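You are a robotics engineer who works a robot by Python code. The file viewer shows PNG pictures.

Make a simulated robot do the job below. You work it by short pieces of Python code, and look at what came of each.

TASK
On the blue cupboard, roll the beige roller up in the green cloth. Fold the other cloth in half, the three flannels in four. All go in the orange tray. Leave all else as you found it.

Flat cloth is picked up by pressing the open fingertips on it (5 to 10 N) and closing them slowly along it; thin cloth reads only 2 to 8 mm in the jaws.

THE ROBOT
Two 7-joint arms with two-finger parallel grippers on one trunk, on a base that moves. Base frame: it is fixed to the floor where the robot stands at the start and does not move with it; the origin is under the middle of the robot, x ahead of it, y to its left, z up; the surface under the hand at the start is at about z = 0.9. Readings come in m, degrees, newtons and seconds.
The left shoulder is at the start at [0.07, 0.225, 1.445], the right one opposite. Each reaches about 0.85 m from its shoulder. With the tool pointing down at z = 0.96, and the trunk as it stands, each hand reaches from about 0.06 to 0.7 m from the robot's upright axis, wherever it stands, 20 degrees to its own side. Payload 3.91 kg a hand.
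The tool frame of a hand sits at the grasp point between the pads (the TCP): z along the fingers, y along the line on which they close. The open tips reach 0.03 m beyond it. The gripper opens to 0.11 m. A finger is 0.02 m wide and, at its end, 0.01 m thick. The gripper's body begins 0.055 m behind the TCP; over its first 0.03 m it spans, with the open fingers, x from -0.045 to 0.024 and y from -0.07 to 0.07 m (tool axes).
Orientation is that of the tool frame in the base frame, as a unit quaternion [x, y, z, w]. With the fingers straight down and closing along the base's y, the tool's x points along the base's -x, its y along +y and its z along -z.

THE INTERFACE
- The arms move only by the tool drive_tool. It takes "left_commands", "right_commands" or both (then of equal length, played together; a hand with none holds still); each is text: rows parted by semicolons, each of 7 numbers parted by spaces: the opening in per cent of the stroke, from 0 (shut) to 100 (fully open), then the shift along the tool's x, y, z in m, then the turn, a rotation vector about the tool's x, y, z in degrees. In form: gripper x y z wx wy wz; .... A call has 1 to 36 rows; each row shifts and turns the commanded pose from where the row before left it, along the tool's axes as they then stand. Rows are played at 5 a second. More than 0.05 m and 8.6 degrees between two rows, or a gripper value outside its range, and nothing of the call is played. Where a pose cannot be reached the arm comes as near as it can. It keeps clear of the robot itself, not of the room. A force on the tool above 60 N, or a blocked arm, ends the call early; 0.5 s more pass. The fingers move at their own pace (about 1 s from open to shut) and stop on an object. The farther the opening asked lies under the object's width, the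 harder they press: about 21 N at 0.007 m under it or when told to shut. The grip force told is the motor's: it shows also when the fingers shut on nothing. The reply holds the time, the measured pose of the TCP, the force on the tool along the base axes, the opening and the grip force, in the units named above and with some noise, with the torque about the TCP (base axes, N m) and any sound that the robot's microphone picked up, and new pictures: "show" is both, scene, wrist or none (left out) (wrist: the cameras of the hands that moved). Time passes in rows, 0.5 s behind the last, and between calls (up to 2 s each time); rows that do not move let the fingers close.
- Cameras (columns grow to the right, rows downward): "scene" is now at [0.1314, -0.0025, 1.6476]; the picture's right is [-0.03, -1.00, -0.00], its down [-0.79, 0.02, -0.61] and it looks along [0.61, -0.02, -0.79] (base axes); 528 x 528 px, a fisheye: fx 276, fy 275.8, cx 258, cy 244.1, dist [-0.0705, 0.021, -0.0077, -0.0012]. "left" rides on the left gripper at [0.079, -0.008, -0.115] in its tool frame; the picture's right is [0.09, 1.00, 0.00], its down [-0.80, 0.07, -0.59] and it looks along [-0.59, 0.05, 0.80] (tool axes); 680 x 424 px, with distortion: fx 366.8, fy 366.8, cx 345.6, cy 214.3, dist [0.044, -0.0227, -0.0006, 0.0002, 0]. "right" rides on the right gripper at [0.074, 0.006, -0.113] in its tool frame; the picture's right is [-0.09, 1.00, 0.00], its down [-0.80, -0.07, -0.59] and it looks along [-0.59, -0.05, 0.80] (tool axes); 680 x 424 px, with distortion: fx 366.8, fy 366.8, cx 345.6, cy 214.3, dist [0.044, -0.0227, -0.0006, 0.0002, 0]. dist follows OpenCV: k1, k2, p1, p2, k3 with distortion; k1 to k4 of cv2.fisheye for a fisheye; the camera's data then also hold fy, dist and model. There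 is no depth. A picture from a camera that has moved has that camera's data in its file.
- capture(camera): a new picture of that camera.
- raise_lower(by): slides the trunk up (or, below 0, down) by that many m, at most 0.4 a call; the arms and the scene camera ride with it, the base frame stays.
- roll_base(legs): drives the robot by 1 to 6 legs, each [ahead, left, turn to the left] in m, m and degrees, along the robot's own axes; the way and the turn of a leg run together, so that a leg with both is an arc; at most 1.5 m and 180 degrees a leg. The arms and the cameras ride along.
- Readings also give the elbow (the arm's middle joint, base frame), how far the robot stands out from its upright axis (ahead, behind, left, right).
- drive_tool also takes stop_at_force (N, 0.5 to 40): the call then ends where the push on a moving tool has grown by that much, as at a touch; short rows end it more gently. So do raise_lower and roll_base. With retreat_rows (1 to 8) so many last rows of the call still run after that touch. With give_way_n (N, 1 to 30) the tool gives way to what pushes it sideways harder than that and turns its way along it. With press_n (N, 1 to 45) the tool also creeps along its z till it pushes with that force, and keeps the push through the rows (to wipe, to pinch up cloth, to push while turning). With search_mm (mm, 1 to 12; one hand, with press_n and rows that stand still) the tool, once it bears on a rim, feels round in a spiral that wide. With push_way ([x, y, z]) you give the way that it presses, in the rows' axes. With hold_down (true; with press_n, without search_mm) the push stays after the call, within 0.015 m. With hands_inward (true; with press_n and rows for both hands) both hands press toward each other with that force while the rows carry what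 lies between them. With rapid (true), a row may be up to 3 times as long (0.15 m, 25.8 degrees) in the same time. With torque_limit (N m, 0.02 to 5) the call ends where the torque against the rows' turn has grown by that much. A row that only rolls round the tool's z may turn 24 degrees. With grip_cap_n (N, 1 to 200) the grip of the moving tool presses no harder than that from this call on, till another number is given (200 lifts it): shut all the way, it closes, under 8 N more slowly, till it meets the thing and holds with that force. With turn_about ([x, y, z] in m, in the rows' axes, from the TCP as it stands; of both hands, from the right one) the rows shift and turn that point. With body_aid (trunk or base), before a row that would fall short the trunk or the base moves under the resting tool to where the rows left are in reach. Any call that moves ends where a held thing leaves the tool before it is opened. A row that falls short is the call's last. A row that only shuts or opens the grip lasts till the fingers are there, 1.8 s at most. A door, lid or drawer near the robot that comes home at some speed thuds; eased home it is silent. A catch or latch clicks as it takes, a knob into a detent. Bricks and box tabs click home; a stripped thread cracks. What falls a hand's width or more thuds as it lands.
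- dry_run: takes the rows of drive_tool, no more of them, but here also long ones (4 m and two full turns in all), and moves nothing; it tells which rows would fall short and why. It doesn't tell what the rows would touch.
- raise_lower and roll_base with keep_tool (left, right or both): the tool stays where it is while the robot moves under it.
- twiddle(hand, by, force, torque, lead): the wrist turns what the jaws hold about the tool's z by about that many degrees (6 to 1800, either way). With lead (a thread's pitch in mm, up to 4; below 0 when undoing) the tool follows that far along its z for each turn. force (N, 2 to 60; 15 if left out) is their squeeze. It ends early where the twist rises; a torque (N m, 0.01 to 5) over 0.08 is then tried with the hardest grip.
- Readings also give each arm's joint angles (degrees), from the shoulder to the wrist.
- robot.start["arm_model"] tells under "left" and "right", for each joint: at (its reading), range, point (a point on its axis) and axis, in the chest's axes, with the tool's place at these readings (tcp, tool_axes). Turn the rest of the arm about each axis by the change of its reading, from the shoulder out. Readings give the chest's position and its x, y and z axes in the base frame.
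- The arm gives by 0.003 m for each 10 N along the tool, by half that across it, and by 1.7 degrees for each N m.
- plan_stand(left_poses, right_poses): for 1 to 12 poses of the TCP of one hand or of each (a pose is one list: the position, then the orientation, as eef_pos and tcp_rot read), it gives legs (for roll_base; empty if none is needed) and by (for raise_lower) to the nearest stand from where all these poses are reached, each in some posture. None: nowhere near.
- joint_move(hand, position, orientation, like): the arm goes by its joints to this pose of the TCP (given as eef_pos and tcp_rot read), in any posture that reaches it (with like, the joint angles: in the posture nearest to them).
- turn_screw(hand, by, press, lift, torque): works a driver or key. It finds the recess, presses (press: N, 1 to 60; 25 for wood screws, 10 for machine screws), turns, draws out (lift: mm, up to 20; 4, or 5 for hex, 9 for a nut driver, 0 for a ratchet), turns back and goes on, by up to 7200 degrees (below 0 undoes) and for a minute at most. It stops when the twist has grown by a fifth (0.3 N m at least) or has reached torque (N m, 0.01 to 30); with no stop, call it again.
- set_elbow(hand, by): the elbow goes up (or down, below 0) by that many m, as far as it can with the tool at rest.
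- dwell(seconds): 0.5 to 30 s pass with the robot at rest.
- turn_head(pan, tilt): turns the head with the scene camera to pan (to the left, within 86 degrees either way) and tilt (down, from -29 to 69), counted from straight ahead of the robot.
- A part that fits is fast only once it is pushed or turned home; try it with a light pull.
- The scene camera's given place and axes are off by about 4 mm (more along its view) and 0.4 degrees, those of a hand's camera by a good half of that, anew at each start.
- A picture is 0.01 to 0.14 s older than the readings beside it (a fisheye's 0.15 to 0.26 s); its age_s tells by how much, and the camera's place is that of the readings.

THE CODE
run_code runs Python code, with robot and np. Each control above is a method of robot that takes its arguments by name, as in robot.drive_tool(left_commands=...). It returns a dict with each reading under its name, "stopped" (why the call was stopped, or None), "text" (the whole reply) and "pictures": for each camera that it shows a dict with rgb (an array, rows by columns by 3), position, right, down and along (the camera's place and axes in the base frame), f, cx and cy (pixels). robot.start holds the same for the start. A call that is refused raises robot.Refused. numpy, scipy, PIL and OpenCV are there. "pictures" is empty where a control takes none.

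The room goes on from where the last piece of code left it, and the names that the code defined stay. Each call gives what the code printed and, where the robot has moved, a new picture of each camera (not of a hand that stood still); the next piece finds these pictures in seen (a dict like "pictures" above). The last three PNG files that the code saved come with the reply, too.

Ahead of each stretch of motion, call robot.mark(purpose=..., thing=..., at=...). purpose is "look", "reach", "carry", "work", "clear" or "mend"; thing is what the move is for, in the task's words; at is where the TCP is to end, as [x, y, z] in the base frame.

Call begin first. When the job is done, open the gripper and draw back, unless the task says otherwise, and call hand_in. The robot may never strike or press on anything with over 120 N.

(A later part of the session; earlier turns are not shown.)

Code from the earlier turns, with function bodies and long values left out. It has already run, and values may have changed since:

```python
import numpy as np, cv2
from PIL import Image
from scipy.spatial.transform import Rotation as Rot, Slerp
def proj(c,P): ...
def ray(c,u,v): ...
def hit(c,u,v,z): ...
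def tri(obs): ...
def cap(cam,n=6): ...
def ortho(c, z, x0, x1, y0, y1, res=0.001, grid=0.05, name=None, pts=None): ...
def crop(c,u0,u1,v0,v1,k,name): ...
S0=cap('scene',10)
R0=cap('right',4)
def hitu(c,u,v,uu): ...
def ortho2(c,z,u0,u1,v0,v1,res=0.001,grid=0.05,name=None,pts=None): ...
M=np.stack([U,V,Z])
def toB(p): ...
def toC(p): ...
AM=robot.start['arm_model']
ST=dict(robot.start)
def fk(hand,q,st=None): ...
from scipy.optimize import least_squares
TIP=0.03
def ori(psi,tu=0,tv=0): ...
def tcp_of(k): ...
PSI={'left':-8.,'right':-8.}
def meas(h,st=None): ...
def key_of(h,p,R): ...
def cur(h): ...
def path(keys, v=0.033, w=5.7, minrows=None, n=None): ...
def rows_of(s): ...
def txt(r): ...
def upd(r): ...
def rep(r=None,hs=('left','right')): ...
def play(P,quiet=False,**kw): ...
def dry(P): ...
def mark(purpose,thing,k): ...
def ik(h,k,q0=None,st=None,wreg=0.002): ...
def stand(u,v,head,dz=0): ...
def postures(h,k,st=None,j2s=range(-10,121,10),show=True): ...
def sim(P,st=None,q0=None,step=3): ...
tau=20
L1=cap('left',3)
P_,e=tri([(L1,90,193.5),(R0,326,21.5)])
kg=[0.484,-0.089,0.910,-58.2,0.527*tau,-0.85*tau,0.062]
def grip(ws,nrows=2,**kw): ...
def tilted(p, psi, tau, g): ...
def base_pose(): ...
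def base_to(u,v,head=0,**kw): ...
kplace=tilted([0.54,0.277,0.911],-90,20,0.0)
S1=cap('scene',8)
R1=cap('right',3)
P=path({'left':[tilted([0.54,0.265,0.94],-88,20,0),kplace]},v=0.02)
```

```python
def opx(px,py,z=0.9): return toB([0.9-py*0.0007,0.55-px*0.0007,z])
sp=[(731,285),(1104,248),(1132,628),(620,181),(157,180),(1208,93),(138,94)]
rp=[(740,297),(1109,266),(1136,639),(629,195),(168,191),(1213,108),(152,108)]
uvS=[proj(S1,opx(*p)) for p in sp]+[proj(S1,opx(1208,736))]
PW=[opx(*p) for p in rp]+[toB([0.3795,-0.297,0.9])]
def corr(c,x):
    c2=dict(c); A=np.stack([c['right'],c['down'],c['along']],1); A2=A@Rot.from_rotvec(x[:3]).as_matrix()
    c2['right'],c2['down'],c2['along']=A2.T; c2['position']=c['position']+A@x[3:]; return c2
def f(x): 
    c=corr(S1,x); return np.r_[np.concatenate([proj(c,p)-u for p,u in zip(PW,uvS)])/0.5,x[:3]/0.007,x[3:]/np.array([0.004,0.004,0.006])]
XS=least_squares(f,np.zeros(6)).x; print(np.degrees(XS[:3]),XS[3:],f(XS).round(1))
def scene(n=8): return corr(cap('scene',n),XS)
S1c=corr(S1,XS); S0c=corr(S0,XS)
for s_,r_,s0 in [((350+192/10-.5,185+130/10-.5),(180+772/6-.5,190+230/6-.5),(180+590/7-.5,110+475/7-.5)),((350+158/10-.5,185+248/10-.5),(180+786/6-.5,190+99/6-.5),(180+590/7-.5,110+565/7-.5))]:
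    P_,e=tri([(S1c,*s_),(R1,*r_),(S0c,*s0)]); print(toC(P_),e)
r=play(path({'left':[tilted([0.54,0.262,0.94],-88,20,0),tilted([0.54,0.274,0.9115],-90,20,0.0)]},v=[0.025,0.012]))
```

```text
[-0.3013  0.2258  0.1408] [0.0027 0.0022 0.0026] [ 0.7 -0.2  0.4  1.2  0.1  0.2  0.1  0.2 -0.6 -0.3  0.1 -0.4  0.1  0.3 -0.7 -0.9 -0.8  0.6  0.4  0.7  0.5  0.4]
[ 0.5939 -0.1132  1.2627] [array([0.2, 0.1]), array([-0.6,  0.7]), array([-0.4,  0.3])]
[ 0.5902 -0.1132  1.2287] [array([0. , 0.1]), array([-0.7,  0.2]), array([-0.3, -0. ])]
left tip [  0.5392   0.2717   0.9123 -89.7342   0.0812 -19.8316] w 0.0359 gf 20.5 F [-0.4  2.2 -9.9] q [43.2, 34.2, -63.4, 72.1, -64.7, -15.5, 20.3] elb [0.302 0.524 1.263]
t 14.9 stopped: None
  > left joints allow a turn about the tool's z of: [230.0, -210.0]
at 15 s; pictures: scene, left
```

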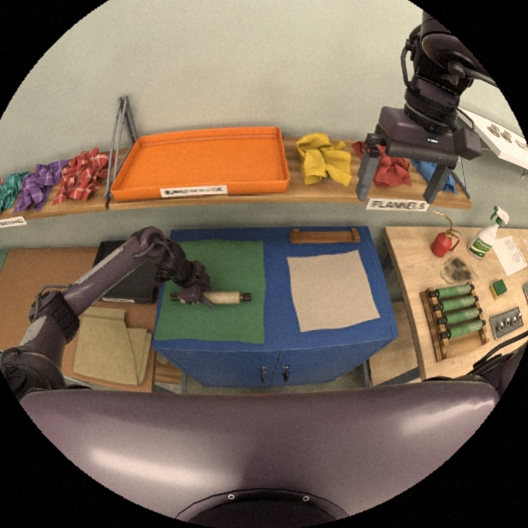

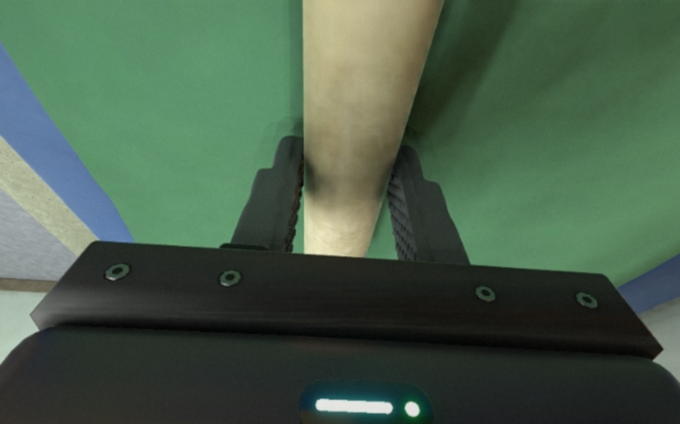

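```python
print({k:v for k,v in seen['left'].items() if k!='rgb'})
r=play(path({'left':[tilted([0.54,0.274,0.9085],-90,20,0.0)]},v=0.004),quiet=True); print(toC(ST['left_wrist_force']))
mark('clear','beige roller',tilted([0.54,0.285,0.96],-90,20,0.06))
r=grip({'left':0.058},1,quiet=True)
kL=tilted([0.44,0.355,0.925],-90,10,0.035)
P=path({'left':[tilted([0.538,0.285,0.955],-90,19,0.058),tilted([0.49,0.325,0.96],-90,15,0.045),kL]},v=0.025)
dry(P)
mark('reach','green cloth',kL)
r=play(P)
kR=tilted([0.44,0.195,0.96],90,15,0.035)
def swivel_sols(h,k,st=None,j7s=range(-165,166,15),show=True,ntry=5):
    p,R=tcp_of(k); rg=np.array(AM[h]['range']); out=[]; sg=1 if h=='left' else -1; rng=np.random.default_rng(0)
    for j7 in j7s:
        sols=[]
        for tr in range(ntry):
            q0=np.array([rng.uniform(-10,70),rng.uniform(-10,50),rng.uniform(-90,20),rng.uniform(40,100),rng.uniform(-70,30),-sg*rng.uniform(10,100)])
            def f(x):
                pp,RR,_,_=fk(h,np.r_[x,j7],st); return np.r_[(pp-p)*100,Rot.from_matrix(RR@R.T).as_rotvec()*20]
            s=least_squares(f,q0,bounds=(rg[:6,0],rg[:6,1]),max_nfev=30)
            if np.linalg.norm(s.fun)<0.05 and not any(np.abs(s.x-x[:6]).max()<2 for x in sols): sols.append(np.r_[s.x,j7])
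        for q in sols:
            out.append(q)
            if show: pts=fk(h,q,st)[2]; print(h,q.round(0),'elb',pts[3].round(2),'j5',pts[4].round(2),'j6',pts[5].round(2))
    return out
sols=swivel_sols('right',kR)
```

```text
{'position': array([0.4725, 0.4609, 1.0208]), 'right': array([ 0.9748,  0.2209, -0.031 ]), 'down': array([ 0.1481, -0.5367,  0.8306]), 'along': array([ 0.1669, -0.8143, -0.5559]), 'f': 366.8, 'cx': 345.6, 'cy': 214.3, 'fy': 366.8, 'dist': array([ 0.044 , -0.0227, -0.0006,  0.0002,  0.    ]), 'model': 'radial', 'age_s': 0.044}
[ 0.4913  0.6392 -9.6   ]
8 rows: every row is in reach
left tip [  0.4401   0.3554   0.9241 -90.0636   0.0974 -10.4184] w 0.0398 gf 0.0 F [-1.2  1.6 -2.9] q [33.9, 53.2, -62.5, 97.9, -65.9, -23.7, 28.4] elb [0.235 0.6   1.29 ]
t 19.4 stopped: None
  > left joints allow a turn about the tool's z of: [210.0, -150.0]
right [   3.  -19.  -33.   85.   79.  -89. -135.] elb [0.15 0.03 1.17] j5 [0.39 0.19 1.19] j6 [0.44 0.14 1.17]
right [   1.  -16.  -34.   89.   64.  -90. -120.] elb [0.14 0.01 1.16] j5 [0.37 0.17 1.18] j6 [0.44 0.14 1.17]
right [  -2.  -14.  -33.   92.   47.  -90. -105.] elb [0.13 0.   1.16] j5 [0.37 0.16 1.18] j6 [0.44 0.14 1.17]
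right [ -4. -13. -30.  94.  29. -90. -90.] elb [ 0.12 -0.    1.16] j5 [0.36 0.14 1.17] j6 [0.44 0.14 1.17]
right [ -5. -13. -27.  96.  11. -90. -75.] elb [ 0.11 -0.    1.15] j5 [0.37 0.12 1.17] j6 [0.44 0.14 1.17]
right [ -5. -13. -23.  96.  -9. -90. -60.] elb [ 0.11 -0.    1.15] j5 [0.38 0.1  1.16] j6 [0.44 0.14 1.17]
right [ -4. -14. -19.  95. -27. -90. -45.] elb [ 0.12 -0.    1.16] j5 [0.39 0.09 1.16] j6 [0.44 0.14 1.17]
right [ -2. -15. -15.  92. -46. -90. -30.] elb [0.13 0.   1.16] j5 [0.4  0.08 1.16] j6 [0.44 0.14 1.17]
right [  1. -15. -12.  89. -63. -90. -15.] elb [0.14 0.   1.16] j5 [0.42 0.07 1.15] j6 [0.44 0.14 1.17]
right [  5. -15. -11.  85. -78. -89.   0.] elb [0.16 0.   1.16] j5 [0.44 0.07 1.15] j6 [0.44 0.14 1.17]
right [ 35.  13. -57.  85. -79. -45.  45.] elb [ 0.3  -0.13  1.21] j5 [0.48 0.09 1.21] j6 [0.44 0.14 1.17]
right [ 58.  19. -88.  89. -64. -23.  60.] elb [ 0.36 -0.16  1.29] j5 [0.47 0.11 1.24] j6 [0.44 0.14 1.17]
right [  78.   14. -115.   92.  -47.   -9.   75.] elb [ 0.41 -0.13  1.38] j5 [0.45 0.12 1.24] j6 [0.44 0.14 1.17]
right [  93.    3. -136.   94.  -29.    0.   90.] elb [ 0.42 -0.08  1.45] j5 [0.44 0.12 1.24] j6 [0.44 0.14 1.17]
at 19 s; pictures: scene, left
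```

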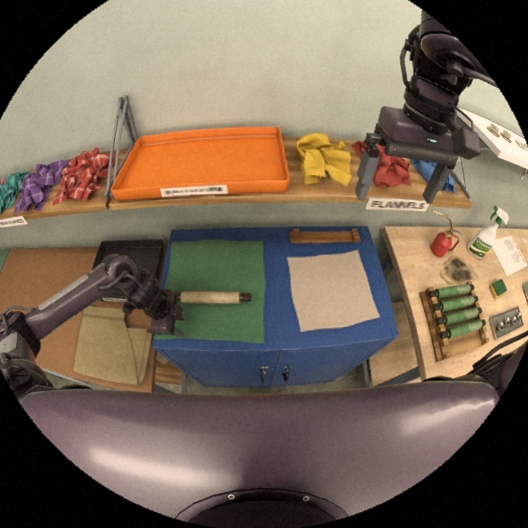

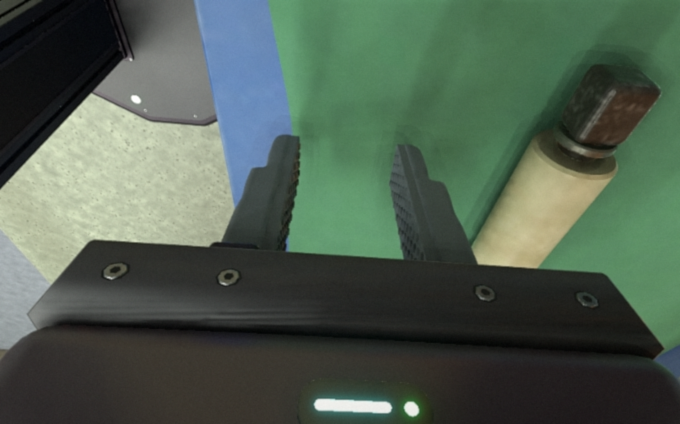

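```python
qR=[q for q in sols if q[6]==60 and q[2]<-60][0]
q0=np.array(ST['right_joint angles'])
for t in np.linspace(0,1,9):
    p,R,pts,_=fk('right',q0+(qR-q0)*t); print(round(t,2),'tip',(p+TIP*R[:,2]).round(3),'j6',pts[5].round(3),'j5',pts[4].round(3),'elb',pts[3].round(3))
L2=cap('left',3); S2=scene()
a=ortho2(L2,0.9015,0.36,0.62,0.08,0.48,0.0005,0.02); b=ortho2(S2,0.9015,0.36,0.62,0.08,0.48,0.0005,0.02)
Image.fromarray(np.hstack([a,b])).save('o1.png')
```

```text
0.0 tip [ 0.435 -0.062  1.41 ] j6 [ 0.436 -0.062  1.63 ] j5 [ 0.382 -0.031  1.672] elb [ 0.182 -0.234  1.695]
0.12 tip [ 0.475 -0.158  1.404] j6 [ 0.439 -0.192  1.618] j5 [ 0.393 -0.161  1.669] elb [ 0.145 -0.302  1.645]
0.25 tip [ 0.493 -0.23   1.35 ] j6 [ 0.435 -0.29   1.554] j5 [ 0.395 -0.269  1.614] elb [ 0.125 -0.35   1.574]
0.38 tip [ 0.504 -0.249  1.259] j6 [ 0.44  -0.332  1.453] j5 [ 0.407 -0.327  1.52 ] elb [ 0.127 -0.376  1.491]
0.5 tip [ 0.513 -0.205  1.158] j6 [ 0.46  -0.307  1.345] j5 [ 0.435 -0.322  1.414] elb [ 0.154 -0.375  1.41 ]
0.62 tip [ 0.515 -0.108  1.073] j6 [ 0.484 -0.223  1.258] j5 [ 0.471 -0.255  1.324] elb [ 0.201 -0.348  1.343]
0.75 tip [0.5   0.011 1.015] j6 [ 0.496 -0.102  1.204] j5 [ 0.497 -0.144  1.266] elb [ 0.259 -0.3    1.299]
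0.88 tip [0.47  0.119 0.981] j6 [0.482 0.027 1.181] j5 [ 0.497 -0.015  1.241] elb [ 0.317 -0.233  1.282]
1.0 tip [0.44  0.195 0.96 ] j6 [0.44  0.138 1.172] j5 [0.466 0.106 1.235] elb [ 0.364 -0.155  1.291]
at 19 s; pictures: o1.png
```

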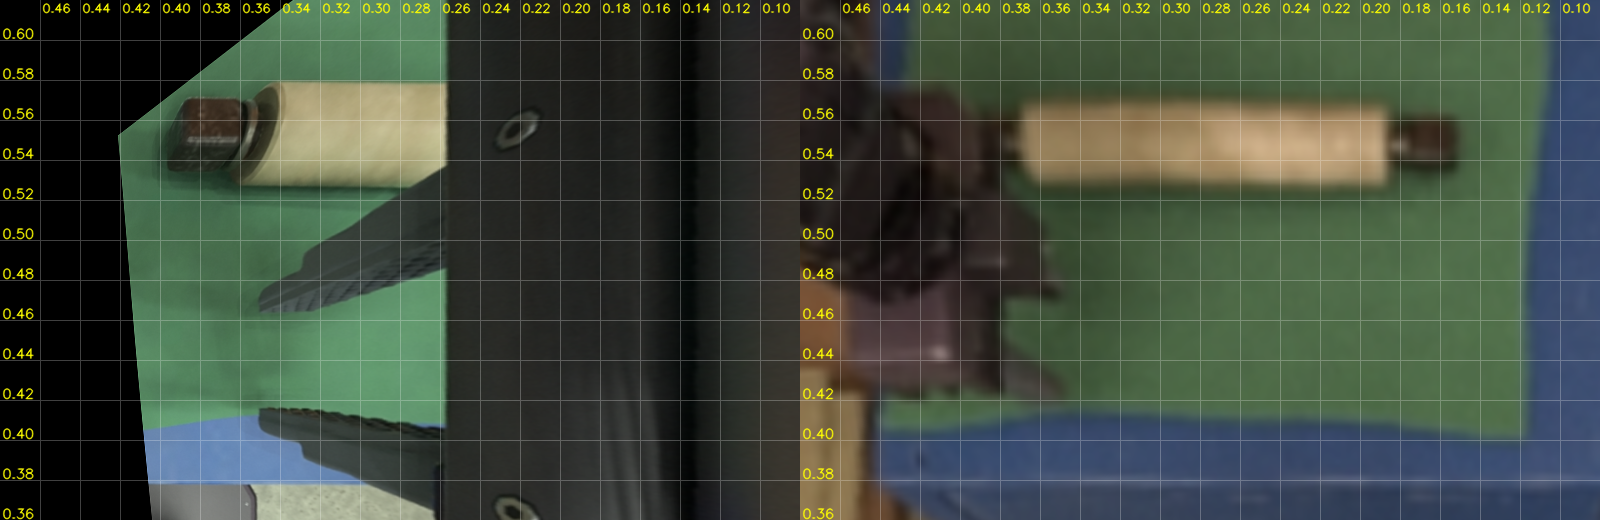

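```python
def hand_pts(p,R,w=0.11):
    L=[[x,y,z] for x in(-0.045,0.024) for y in(-0.07,0.07) for z in(-0.055,-0.1)]+[[x,y,0.03] for x in(-.01,.01) for y in(-w/2-.01,w/2+.01)]+[[0.10,y,z] for y in(-.035,.035) for z in(-0.10,-0.135)]
    return p+np.array(L)@R.T
def shelf_clear(h,q,st=None,w=0.11):
    p,R,pts,ax=fk(h,q,st)
    S=[(x,0.0) for x in hand_pts(p,R,w)]+[(pts[3]+(pts[4]-pts[3])*t,0.042) for t in np.linspace(0,1,10)]+[(pts[4]+ax[4]*s,0.042) for s in(-0.02,0.02)]+[(pts[5]+ax[5]*s,0.042) for s in(-.02,.02)]+[(pts[6],0.045),(p-0.1*R[:,2],0.045)]
    d=[np.hypot(max(0.592-x[0],0),max(1.243-x[2],x[2]-1.263,0))-r for x,r in S]
    return min(d)
for tgt in ([0.40,0.12,1.0],[0.38,0.10,1.0],[0.40,0.16,0.99]):
    k=tilted(tgt,90,15,0.11)
    for q in swivel_sols('right',k,j7s=(45,60,75),show=False):
        if q[2]>-50: continue
        ts=np.linspace(0,1,21); qs=[q0+(q-q0)*t for t in ts]; ps=np.array([fk('right',x)[0] for x in qs])
        d=ps[-1]-ps[0]; d/=np.linalg.norm(d); dev=np.linalg.norm(np.cross(ps-ps[0],d),axis=1).max()
        print(tgt,q.round(0),'clear',round(min(shelf_clear('right',x) for x in qs),3),'dev',round(dev,3))
```

```text
[0.4, 0.12, 1.0] [ 44.  33. -70. 108. -78. -31.  60.] clear 0.08 dev 0.25
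[0.4, 0.12, 1.0] [  82.   31. -115.  112.  -50.  -13.   75.] clear 0.058 dev 0.21
[0.38, 0.1, 1.0] [ 42.  38. -69. 113. -78. -32.  60.] clear 0.09 dev 0.243
[0.38, 0.1, 1.0] [  84.   35. -119.  117.  -48.  -15.   75.] clear 0.067 dev 0.205
[0.4, 0.16, 0.99] [ 42.  25. -68. 102. -80. -36.  60.] clear 0.073 dev 0.269
[0.4, 0.16, 0.99] [  74.   25. -107.  106.  -55.  -17.   75.] clear 0.061 dev 0.225
at 19 s; pictures: none, as the robot has not moved
```

```python
def jmove(h,k,like):
    p,R=tcp_of(k)
    r=robot.joint_move(hand=h,position=[float(x) for x in toB(p)],orientation=[float(x) for x in Rot.from_matrix(M.T@R).as_quat()],like=[float(x) for x in like])
    PSI[h]=k[3]; upd(r); rep(r,(h,)); return r
kR=tilted([0.438,0.195,0.902],90,10,0.035)
mark('reach','green cloth',kR)
try: r=jmove('right',tilted([0.40,0.125,1.0],90,15,0.11),[70,33,-100,111,-58,-17,71])
except robot.Refused as e: print('refused',e)
```

```text
right tip [ 0.5587 -0.0359  1.3031 29.1537 32.558  50.8481] w 0.1097 gf 0.0 F [-3.  -3.1  2.3] q [37.2, 84.7, -33.3, 121.5, -37.6, 18.9, 105.1] elb [ 0.156 -0.378  1.425]
t 22.4 stopped: stopped (right hand): the force on the tool passed its limit at 84 N (the readings are from after the stop); the commanded pose is now the measured one
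  > stops so far: 1, the hardest at 84 N
  > stopped (right hand): the force on the tool passed its limit at 84 N (the readings are from after the stop); the commanded pose is now the measured one
at 22 s; hardest force stop 84 N; pictures: scene, right, left
```

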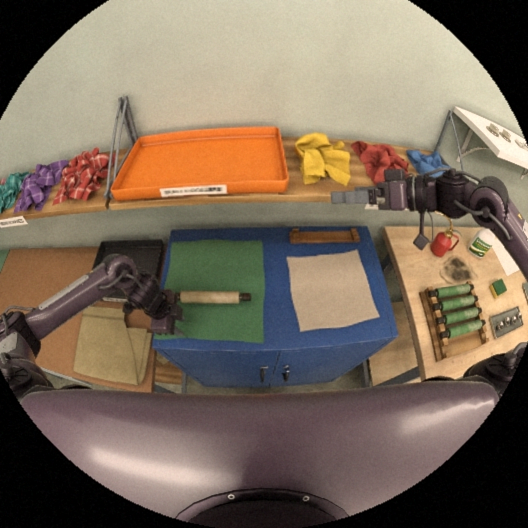

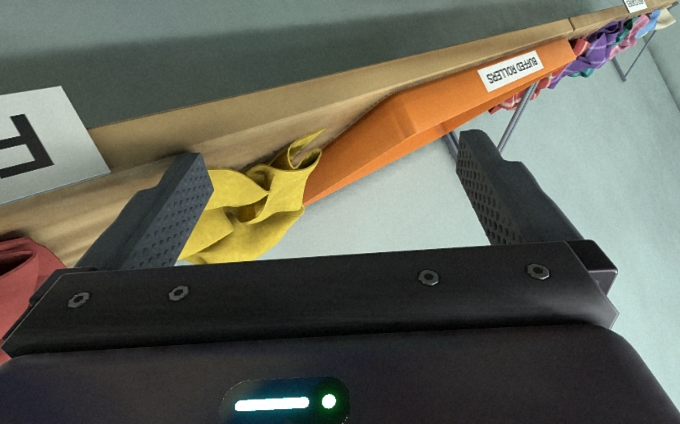

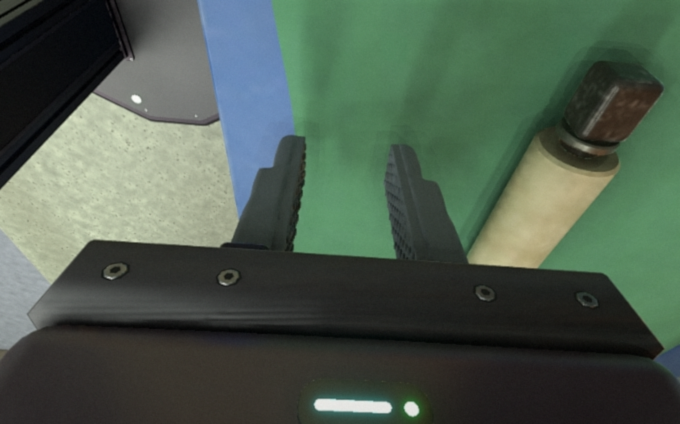

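```python
p,R=meas('right'); print(hand_pts(p,R).round(3)); print(R.round(2)); print(shelf_clear('right',ST['right_joint angles']))
S3=scene()
a=ortho2(S1c,1.263,0.55,0.95,-0.55,0.55,0.001); b=ortho2(S3,1.263,0.55,0.95,-0.55,0.55,0.001)
Image.fromarray(np.vstack([a,b])).save('o1.png')
k0=cur('right')
k1=[0.47,-0.02,1.29,35,25,48,0.09]; k2=[0.44,0.06,1.13,65,8,32,0.06]; k3=tilted([0.438,0.19,0.95],90,12,0.035)
P=path({'right':[k1,k2,k3]}); dry(P)
q=None
for k in P['right'][::2]:
    q,e=ik('right',k,q); print(k[:6].round(2),q.round(0),round(e,2),round(shelf_clear('right',q,w=k[6]),3))
```

```text
[[ 0.59  -0.14   1.351]
 [ 0.569 -0.173  1.373]
 [ 0.504 -0.046  1.408]
 [ 0.483 -0.079  1.431]
 [ 0.547 -0.148  1.298]
 [ 0.526 -0.181  1.32 ]
 [ 0.46  -0.054  1.355]
 [ 0.439 -0.087  1.378]
 [ 0.605 -0.078  1.284]
 [ 0.525  0.009  1.337]
 [ 0.592 -0.081  1.269]
 [ 0.512  0.007  1.322]
 [ 0.456 -0.166  1.276]
 [ 0.44  -0.191  1.294]
 [ 0.413 -0.119  1.305]
 [ 0.396 -0.144  1.322]]
[[-0.63 -0.62  0.47]
 [-0.11  0.67  0.73]
 [-0.77  0.41 -0.49]]
0.008931029278076553
17 rows: every row is in reach
[ 0.56 -0.04  1.3  29.15 32.56 50.85] [ 38.  83. -33. 120. -39.  19. 104.] 0.0 0.006
[ 0.49 -0.03  1.3  32.91 27.35 49.03] [ 39.  98. -39. 133. -31.  21. 109.] 0.0 0.062
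[ 0.46 -0.01  1.28 38.85 21.84 46.1 ] [ 39.  95. -37. 136. -39.  20. 105.] 0.0 0.089
[ 0.45  0.01  1.23 47.45 16.43 41.81] [ 41.  83. -39. 135. -52.  12.  96.] 0.0 0.094
[ 0.44  0.04  1.18 57.04 11.49 36.74] [ 44.  70. -47. 131. -62.   1.  86.] 0.0 0.084
[ 0.44  0.06  1.13 65.65  7.74 31.57] [ 46.  59. -55. 125. -67.  -9.  78.] 0.0 0.087
[ 0.44  0.1   1.07 74.05  4.79 25.36] [ 48.  45. -64. 116. -71. -19.  71.] 0.0 0.094
[ 0.44  0.15  1.01 82.27  2.25 18.6 ] [ 50.  31. -73. 103. -71. -27.  65.] 0.0 0.079
[ 0.44  0.18  0.96 88.36  0.49 13.38] [ 51.  19. -80.  89. -71. -30.  59.] 0.0 0.07
at 22 s; pictures: scene, o1.png
```

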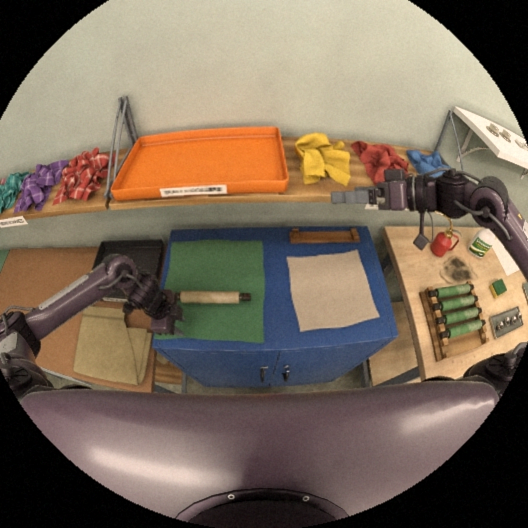

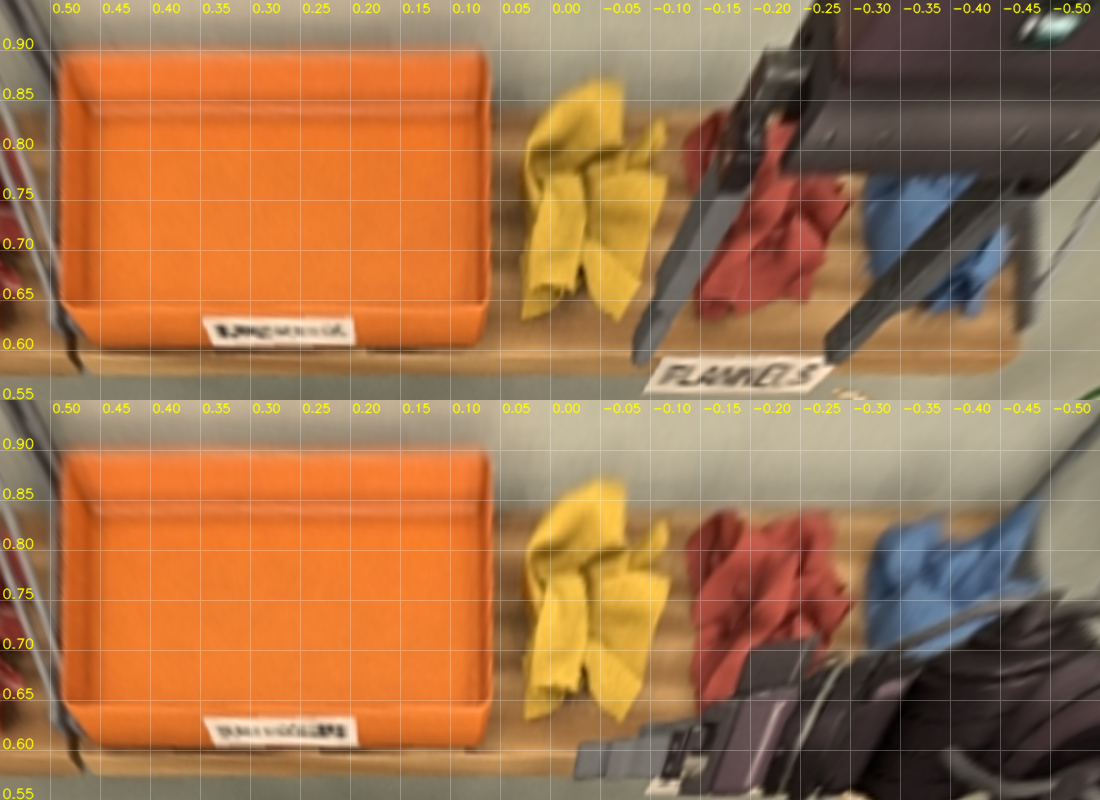

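```python
mark('mend','green cloth',k3)
k1=[0.47,-0.025,1.305,33,27,49,0.09]
k3=tilted([0.437,0.195,0.93],90,10,0.035)
P=path({'right':[k1,k2,k3]},v=[0.025,0.033,0.03]); rr=dry(P)
if 'every row' in rr['text']: r=play(P)
R2=cap('right',3); L2=cap('left',3)
a=ortho2(L2,0.9015,0.36,0.62,0.08,0.48,0.0005,0.02); b=ortho2(R2,0.9015,0.36,0.62,0.08,0.48,0.0005,0.02)
Image.fromarray(np.hstack([a,b])).save('o1.png')
```

```text
19 rows: every row is in reach
right tip [ 0.4336  0.1974  0.9326 90.2611 -0.537  10.3619] w 0.035 gf 0.1 F [ 1.6 -2.4 -4.6] q [48.5, 13.9, -80.2, 82.5, -70.6, -33.6, 55.2] elb [ 0.343 -0.133  1.252]
t 27.6 stopped: None
  > right joints allow a turn about the tool's z of: [180.0, -270.0]
  > stops so far: 1, the hardest at 84 N
at 28 s; pictures: scene, right, o1.png
```

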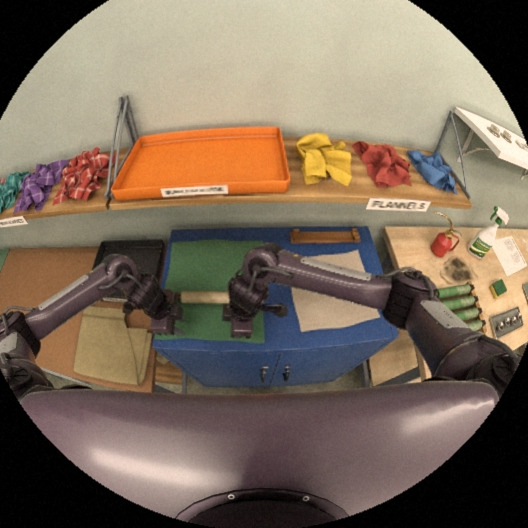

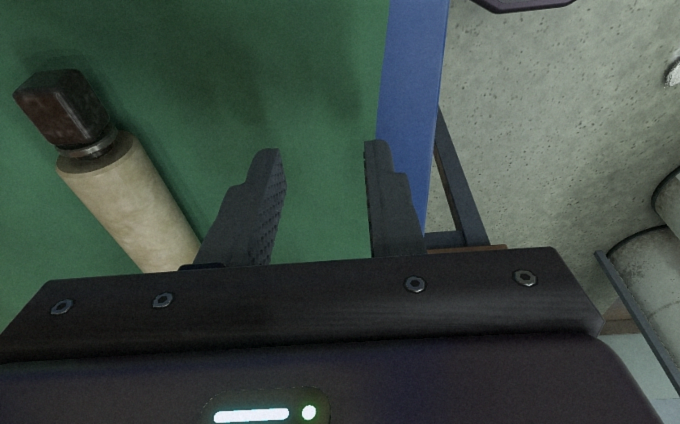

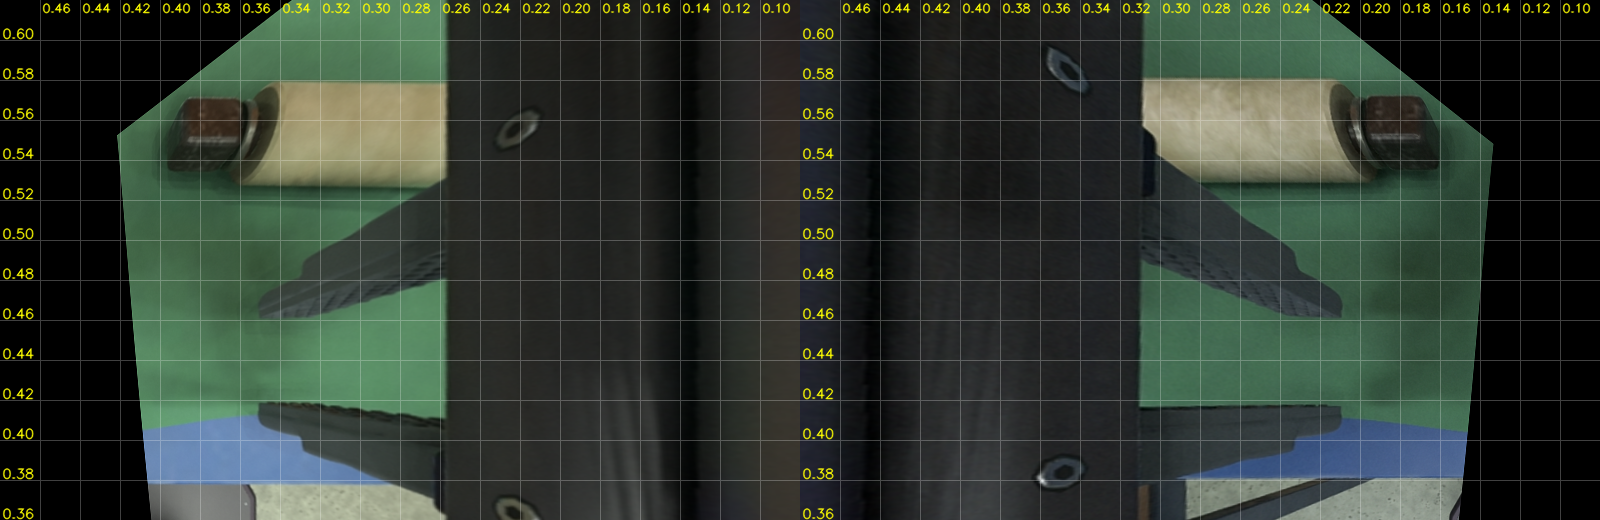

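```python
def fresh():
    r=robot.capture(camera='scene'); upd(r)
fresh(); rep()
ZT=0.8995
def pinch(ws,shift=None,n=7,force=7,wait=4,**kw):
    # hands already just over the cloth; press, then close slowly (shift: {hand:[du,dv]})
    P={}
    for h in ws:
        k=cur(h); s=[k.copy() for _ in range(wait+1)]; d=np.array((shift or {}).get(h,[0,0]),float)
        for i in range(1,n+1):
            kk=k.copy(); kk[:2]+=d*i/n; kk[6]=k[6]*(1-i/n); s.append(kk)
        s+= [s[-1]]*2
        P[h]=np.array(s)
    return play(P,press_n=force,**kw)
mark('reach','green cloth',tilted([0.438,0.355,0.902],-90,10,0.035))
r=play(path({'left':[tilted([0.4385,0.355,0.9065],-90,10,0.035)],'right':[tilted([0.436,0.197,0.9065],90,10,0.035)]},v=0.012))
mark('work','green cloth',tilted([0.452,0.355,0.902],-90,10,0.0))
r=pinch(('left','right'),{'left':[0.015,0],'right':[0.015,0]})
```

```text
left tip [  0.4399   0.3559   0.9244 -90.0636  -0.0646 -10.4073] w 0.0348 gf 0.0 F [ 2.4  3.4 -1. ] q [33.9, 53.2, -62.4, 98.1, -66.0, -23.7, 28.5] elb [0.235 0.6   1.29 ]
right tip [ 0.4336  0.1974  0.9326 90.2611 -0.537  10.3619] w 0.035 gf 0.1 F [ 1.6 -2.4 -4.6] q [48.5, 13.9, -80.2, 82.5, -70.6, -33.6, 55.2] elb [ 0.343 -0.133  1.252]
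left tip [  0.4385   0.3543   0.9075 -89.988    0.0508 -10.0026] w 0.0348 gf 0.1 F [-0.3  2.  -1.9] q [32.9, 51.8, -63.5, 95.7, -63.9, -24.7, 26.7] elb [0.235 0.595 1.283]
right tip [ 0.436   0.197   0.9063 90.2611  0.1544  9.7503] w 0.035 gf 0.1 F [ 1.9 -0.8 -4.2] q [47.2, 12.9, -82.1, 78.4, -66.0, -34.3, 51.1] elb [ 0.339 -0.127  1.246]
t 29.3 stopped: None
  > left joints allow a turn about the tool's z of: [210.0, -160.0]
  > right joints allow a turn about the tool's z of: [230.0, -270.0]
  > stops so far: 1, the hardest at 84 N
left tip [  0.4532   0.3523   0.9028 -90.0636   0.357  -10.1933] w 0.002 gf 20.5 F [-3.9  2.   5.5] q [34.2, 49.4, -63.5, 91.5, -63.8, -24.1, 24.7] elb [0.244 0.586 1.278]
right tip [ 0.4492  0.2001  0.9028 90.0988  0.19   10.0734] w 0.0075 gf 4.8 F [ 0.8 -2.8  8.2] q [47.9, 11.2, -81.8, 74.1, -64.9, -32.7, 48.5] elb [ 0.342 -0.119  1.248]
t 32.6 stopped: None
  > left joints allow a turn about the tool's z of: [210.0, -170.0]
  > right joints allow a turn about the tool's z of: [220.0, -260.0]
  > stops so far: 1, the hardest at 84 N
at 33 s; pictures: scene, right, left
```

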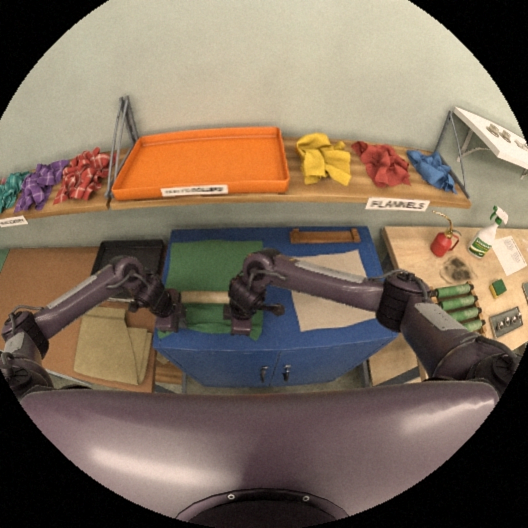

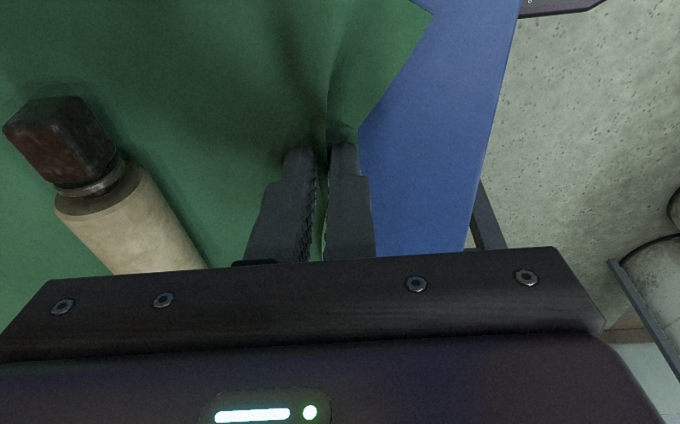

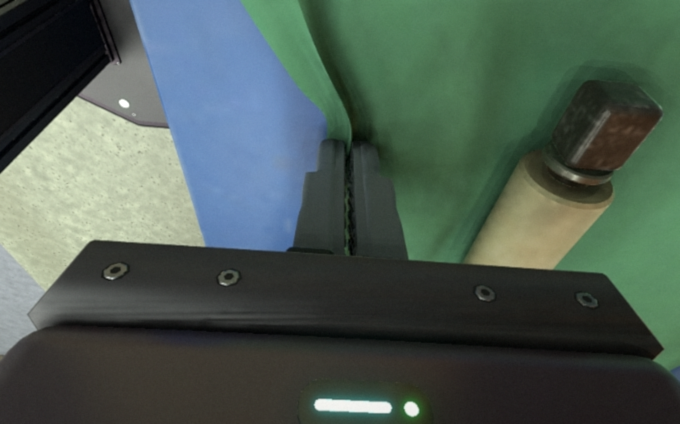

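```python
fresh(); rep()
S4=scene()
def overlay(c,k=4,box=(0,528,200,420),name='c.png',extra=None):
    im=cv2.resize(c['rgb'],None,fx=k,fy=k,interpolation=cv2.INTER_CUBIC)
    for h in('left','right'):
        p,R,pts,ax=fk(h,ST[h+'_joint angles'])
        for x,rad in [(pts[3],.045),(pts[4],.042),(pts[5],.042),(pts[6],.045),(p+TIP*R[:,2],.005)]:
            uv=(proj(c,toB(x))+.5)*k; d=np.linalg.norm(toB(x)-c['position'])
            cv2.circle(im,tuple(uv.round().astype(int).tolist()),int(rad/d*c['f']*k),(255,255,0),1,cv2.LINE_AA)
    Image.fromarray(im[box[2]*k:box[3]*k,box[0]*k:box[1]*k]).save(name)
overlay(S4,5,(60,440,220,370))
for h,v_,psi in(('left',0.353,-90),('right',0.2,90)):
  for tip in([0.556,v_,0.962],[0.585,v_,0.928]):
    for tau_,tu_ in((10,20),(25,10),(25,20),(35,0)):
        k=tilted(tip,psi,tau_,0); k[4]=tu_
        q,e=ik(h,k); print(h,tip,tau_,tu_,q.round(0),round(e,2),'j5',fk(h,q)[2][4].round(3),'clear',round(shelf_clear(h,q,w=0),3))
```

```text
left tip [  0.4532   0.3523   0.9028 -90.0636   0.357  -10.1933] w 0.002 gf 20.5 F [-3.9  2.   5.5] q [34.2, 49.4, -63.5, 91.5, -63.8, -24.1, 24.7] elb [0.244 0.586 1.278]
right tip [ 0.4492  0.2001  0.9028 90.0988  0.19   10.0734] w 0.0075 gf 4.8 F [ 0.8 -2.8  8.2] q [47.9, 11.2, -81.8, 74.1, -64.9, -32.7, 48.5] elb [ 0.342 -0.119  1.248]
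left [0.556, 0.353, 0.962] 10 20 [ 37.  52. -61.  95. -50. -30.  18.] 0.0 j5 [0.471 0.437 1.223] clear 0.074
left [0.556, 0.353, 0.962] 25 10 [ 39.  50. -57.  82. -58.  -7.  14.] 0.0 j5 [0.509 0.485 1.221] clear 0.041
left [0.556, 0.353, 0.962] 25 20 [ 32.  56. -57.  92. -43. -10.  12.] 0.0 j5 [0.462 0.487 1.206] clear 0.083
left [0.556, 0.353, 0.962] 35 0 [ 45.  43. -57.  64. -69.   8.   6.] 0.0 j5 [0.555 0.513 1.209] clear 0.005
left [0.585, 0.353, 0.928] 10 20 [ 39.  46. -64.  84. -46. -28.  12.] 0.0 j5 [0.495 0.435 1.19 ] clear 0.068
left [0.585, 0.353, 0.928] 25 10 [ 42.  43. -60.  69. -56.  -5.   7.] 0.0 j5 [0.536 0.483 1.188] clear 0.033
left [0.585, 0.353, 0.928] 25 20 [ 35.  49. -59.  79. -42.  -8.   6.] 0.0 j5 [0.489 0.484 1.174] clear 0.081
left [0.585, 0.353, 0.928] 35 0 [ 51.  34. -66.  44. -67.  13.  -1.] 0.0 j5 [0.585 0.507 1.178] clear 0.016
right [0.556, 0.2, 0.962] 10 20 [ 55.  14. -84.  78. -54. -41.  44.] 0.0 j5 [0.495 0.117 1.223] clear 0.046
right [0.556, 0.2, 0.962] 25 10 [ 52.  19. -76.  75. -52. -22.  35.] 0.0 j5 [0.524 0.057 1.213] clear 0.027
right [0.556, 0.2, 0.962] 25 20 [ 50.  24. -82.  84. -38. -29.  33.] 0.0 j5 [0.482 0.052 1.198] clear 0.07
right [0.556, 0.2, 0.962] 35 0 [ 51.  18. -71.  64. -56.  -5.  29.] 0.0 j5 [0.559 0.027 1.2  ] clear 0.011
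right [0.585, 0.2, 0.928] 10 20 [ 56.  10. -88.  66. -46. -36.  37.] 0.0 j5 [0.515 0.117 1.191] clear 0.046
right [0.585, 0.2, 0.928] 25 10 [ 53.  14. -79.  62. -47. -16.  29.] 0.0 j5 [0.546 0.061 1.183] clear 0.033
right [0.585, 0.2, 0.928] 25 20 [ 51.  19. -84.  72. -34. -23.  28.] 0.0 j5 [0.504 0.056 1.167] clear 0.073
right [0.585, 0.2, 0.928] 35 0 [ 54.  10. -76.  47. -53.   3.  23.] 0.0 j5 [0.583 0.034 1.172] clear 0.022
at 33 s; pictures: c.png
```

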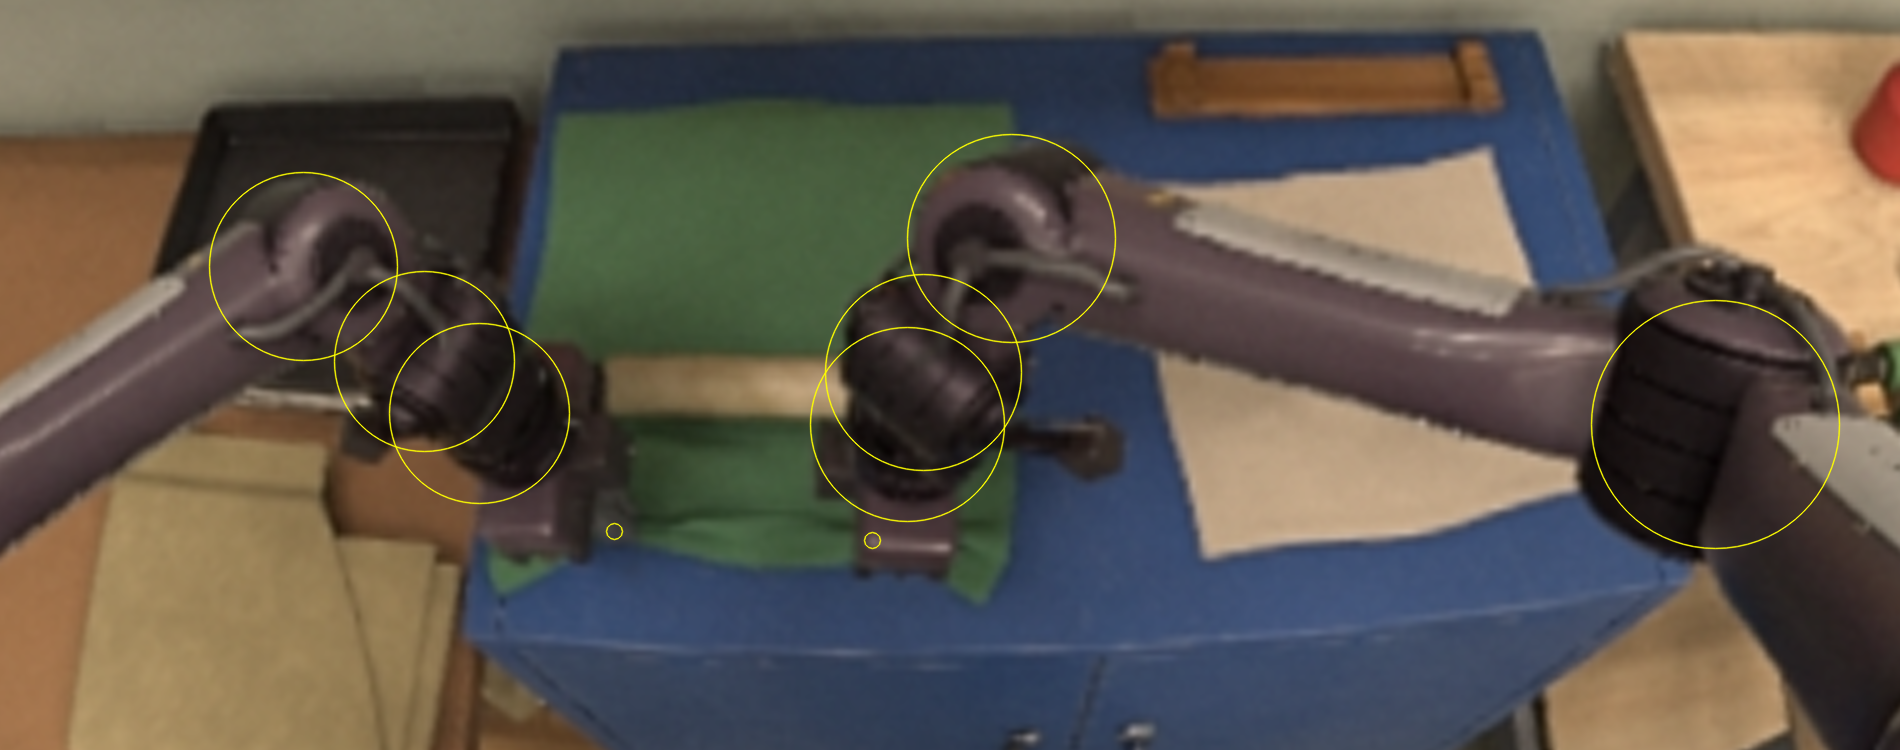

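```python
def two(uz,tu,tau_,g,vl,vr):
    return ([uz[0],vl,uz[1],-90,tu,-tau_,g],[uz[0],vr,uz[1],90,tu,tau_,g])
ks=[two((0.459,0.925),3,10,0,0.353,0.199),two((0.480,0.956),8,12,0,0.354,0.198),two((0.522,0.976),14,15,0,0.355,0.197),two((0.565,0.963),18,17,0,0.355,0.197),two((0.595,0.930),18,17,0,0.355,0.197)]
P=path({'left':[k[0] for k in ks],'right':[k[1] for k in ks]},v=0.016)
rr=dry(P)
mark('work','green cloth',ks[-1][0])
if 'every row' in rr['text']: r=play(P)
S4=scene(); crop(S4,130,330,230,360,8,'c.png');
```

```text
12 rows: every row is in reach
left tip [  0.5963   0.3545   0.9263 -90.1608  17.718  -17.1999] w 0.0019 gf 21.1 F [ 1.1 -1.5  0.4] q [37.6, 46.0, -59.4, 79.7, -47.6, -18.1, 8.6] elb [0.261 0.574 1.277]
right tip [ 0.5972  0.1967  0.9259 90.3358 17.8893 17.0811] w 0.0019 gf 20.6 F [-0.   0.5 -3.8] q [52.6, 14.0, -82.0, 67.3, -43.2, -29.7, 30.0] elb [ 0.356 -0.133  1.268]
t 35.7 stopped: None
  > left joints allow a turn about the tool's z of: [220.0, -250.0]
  > right joints allow a turn about the tool's z of: [190.0, -250.0]
  > stops so far: 1, the hardest at 84 N
at 36 s; pictures: scene, right, left, c.png
```

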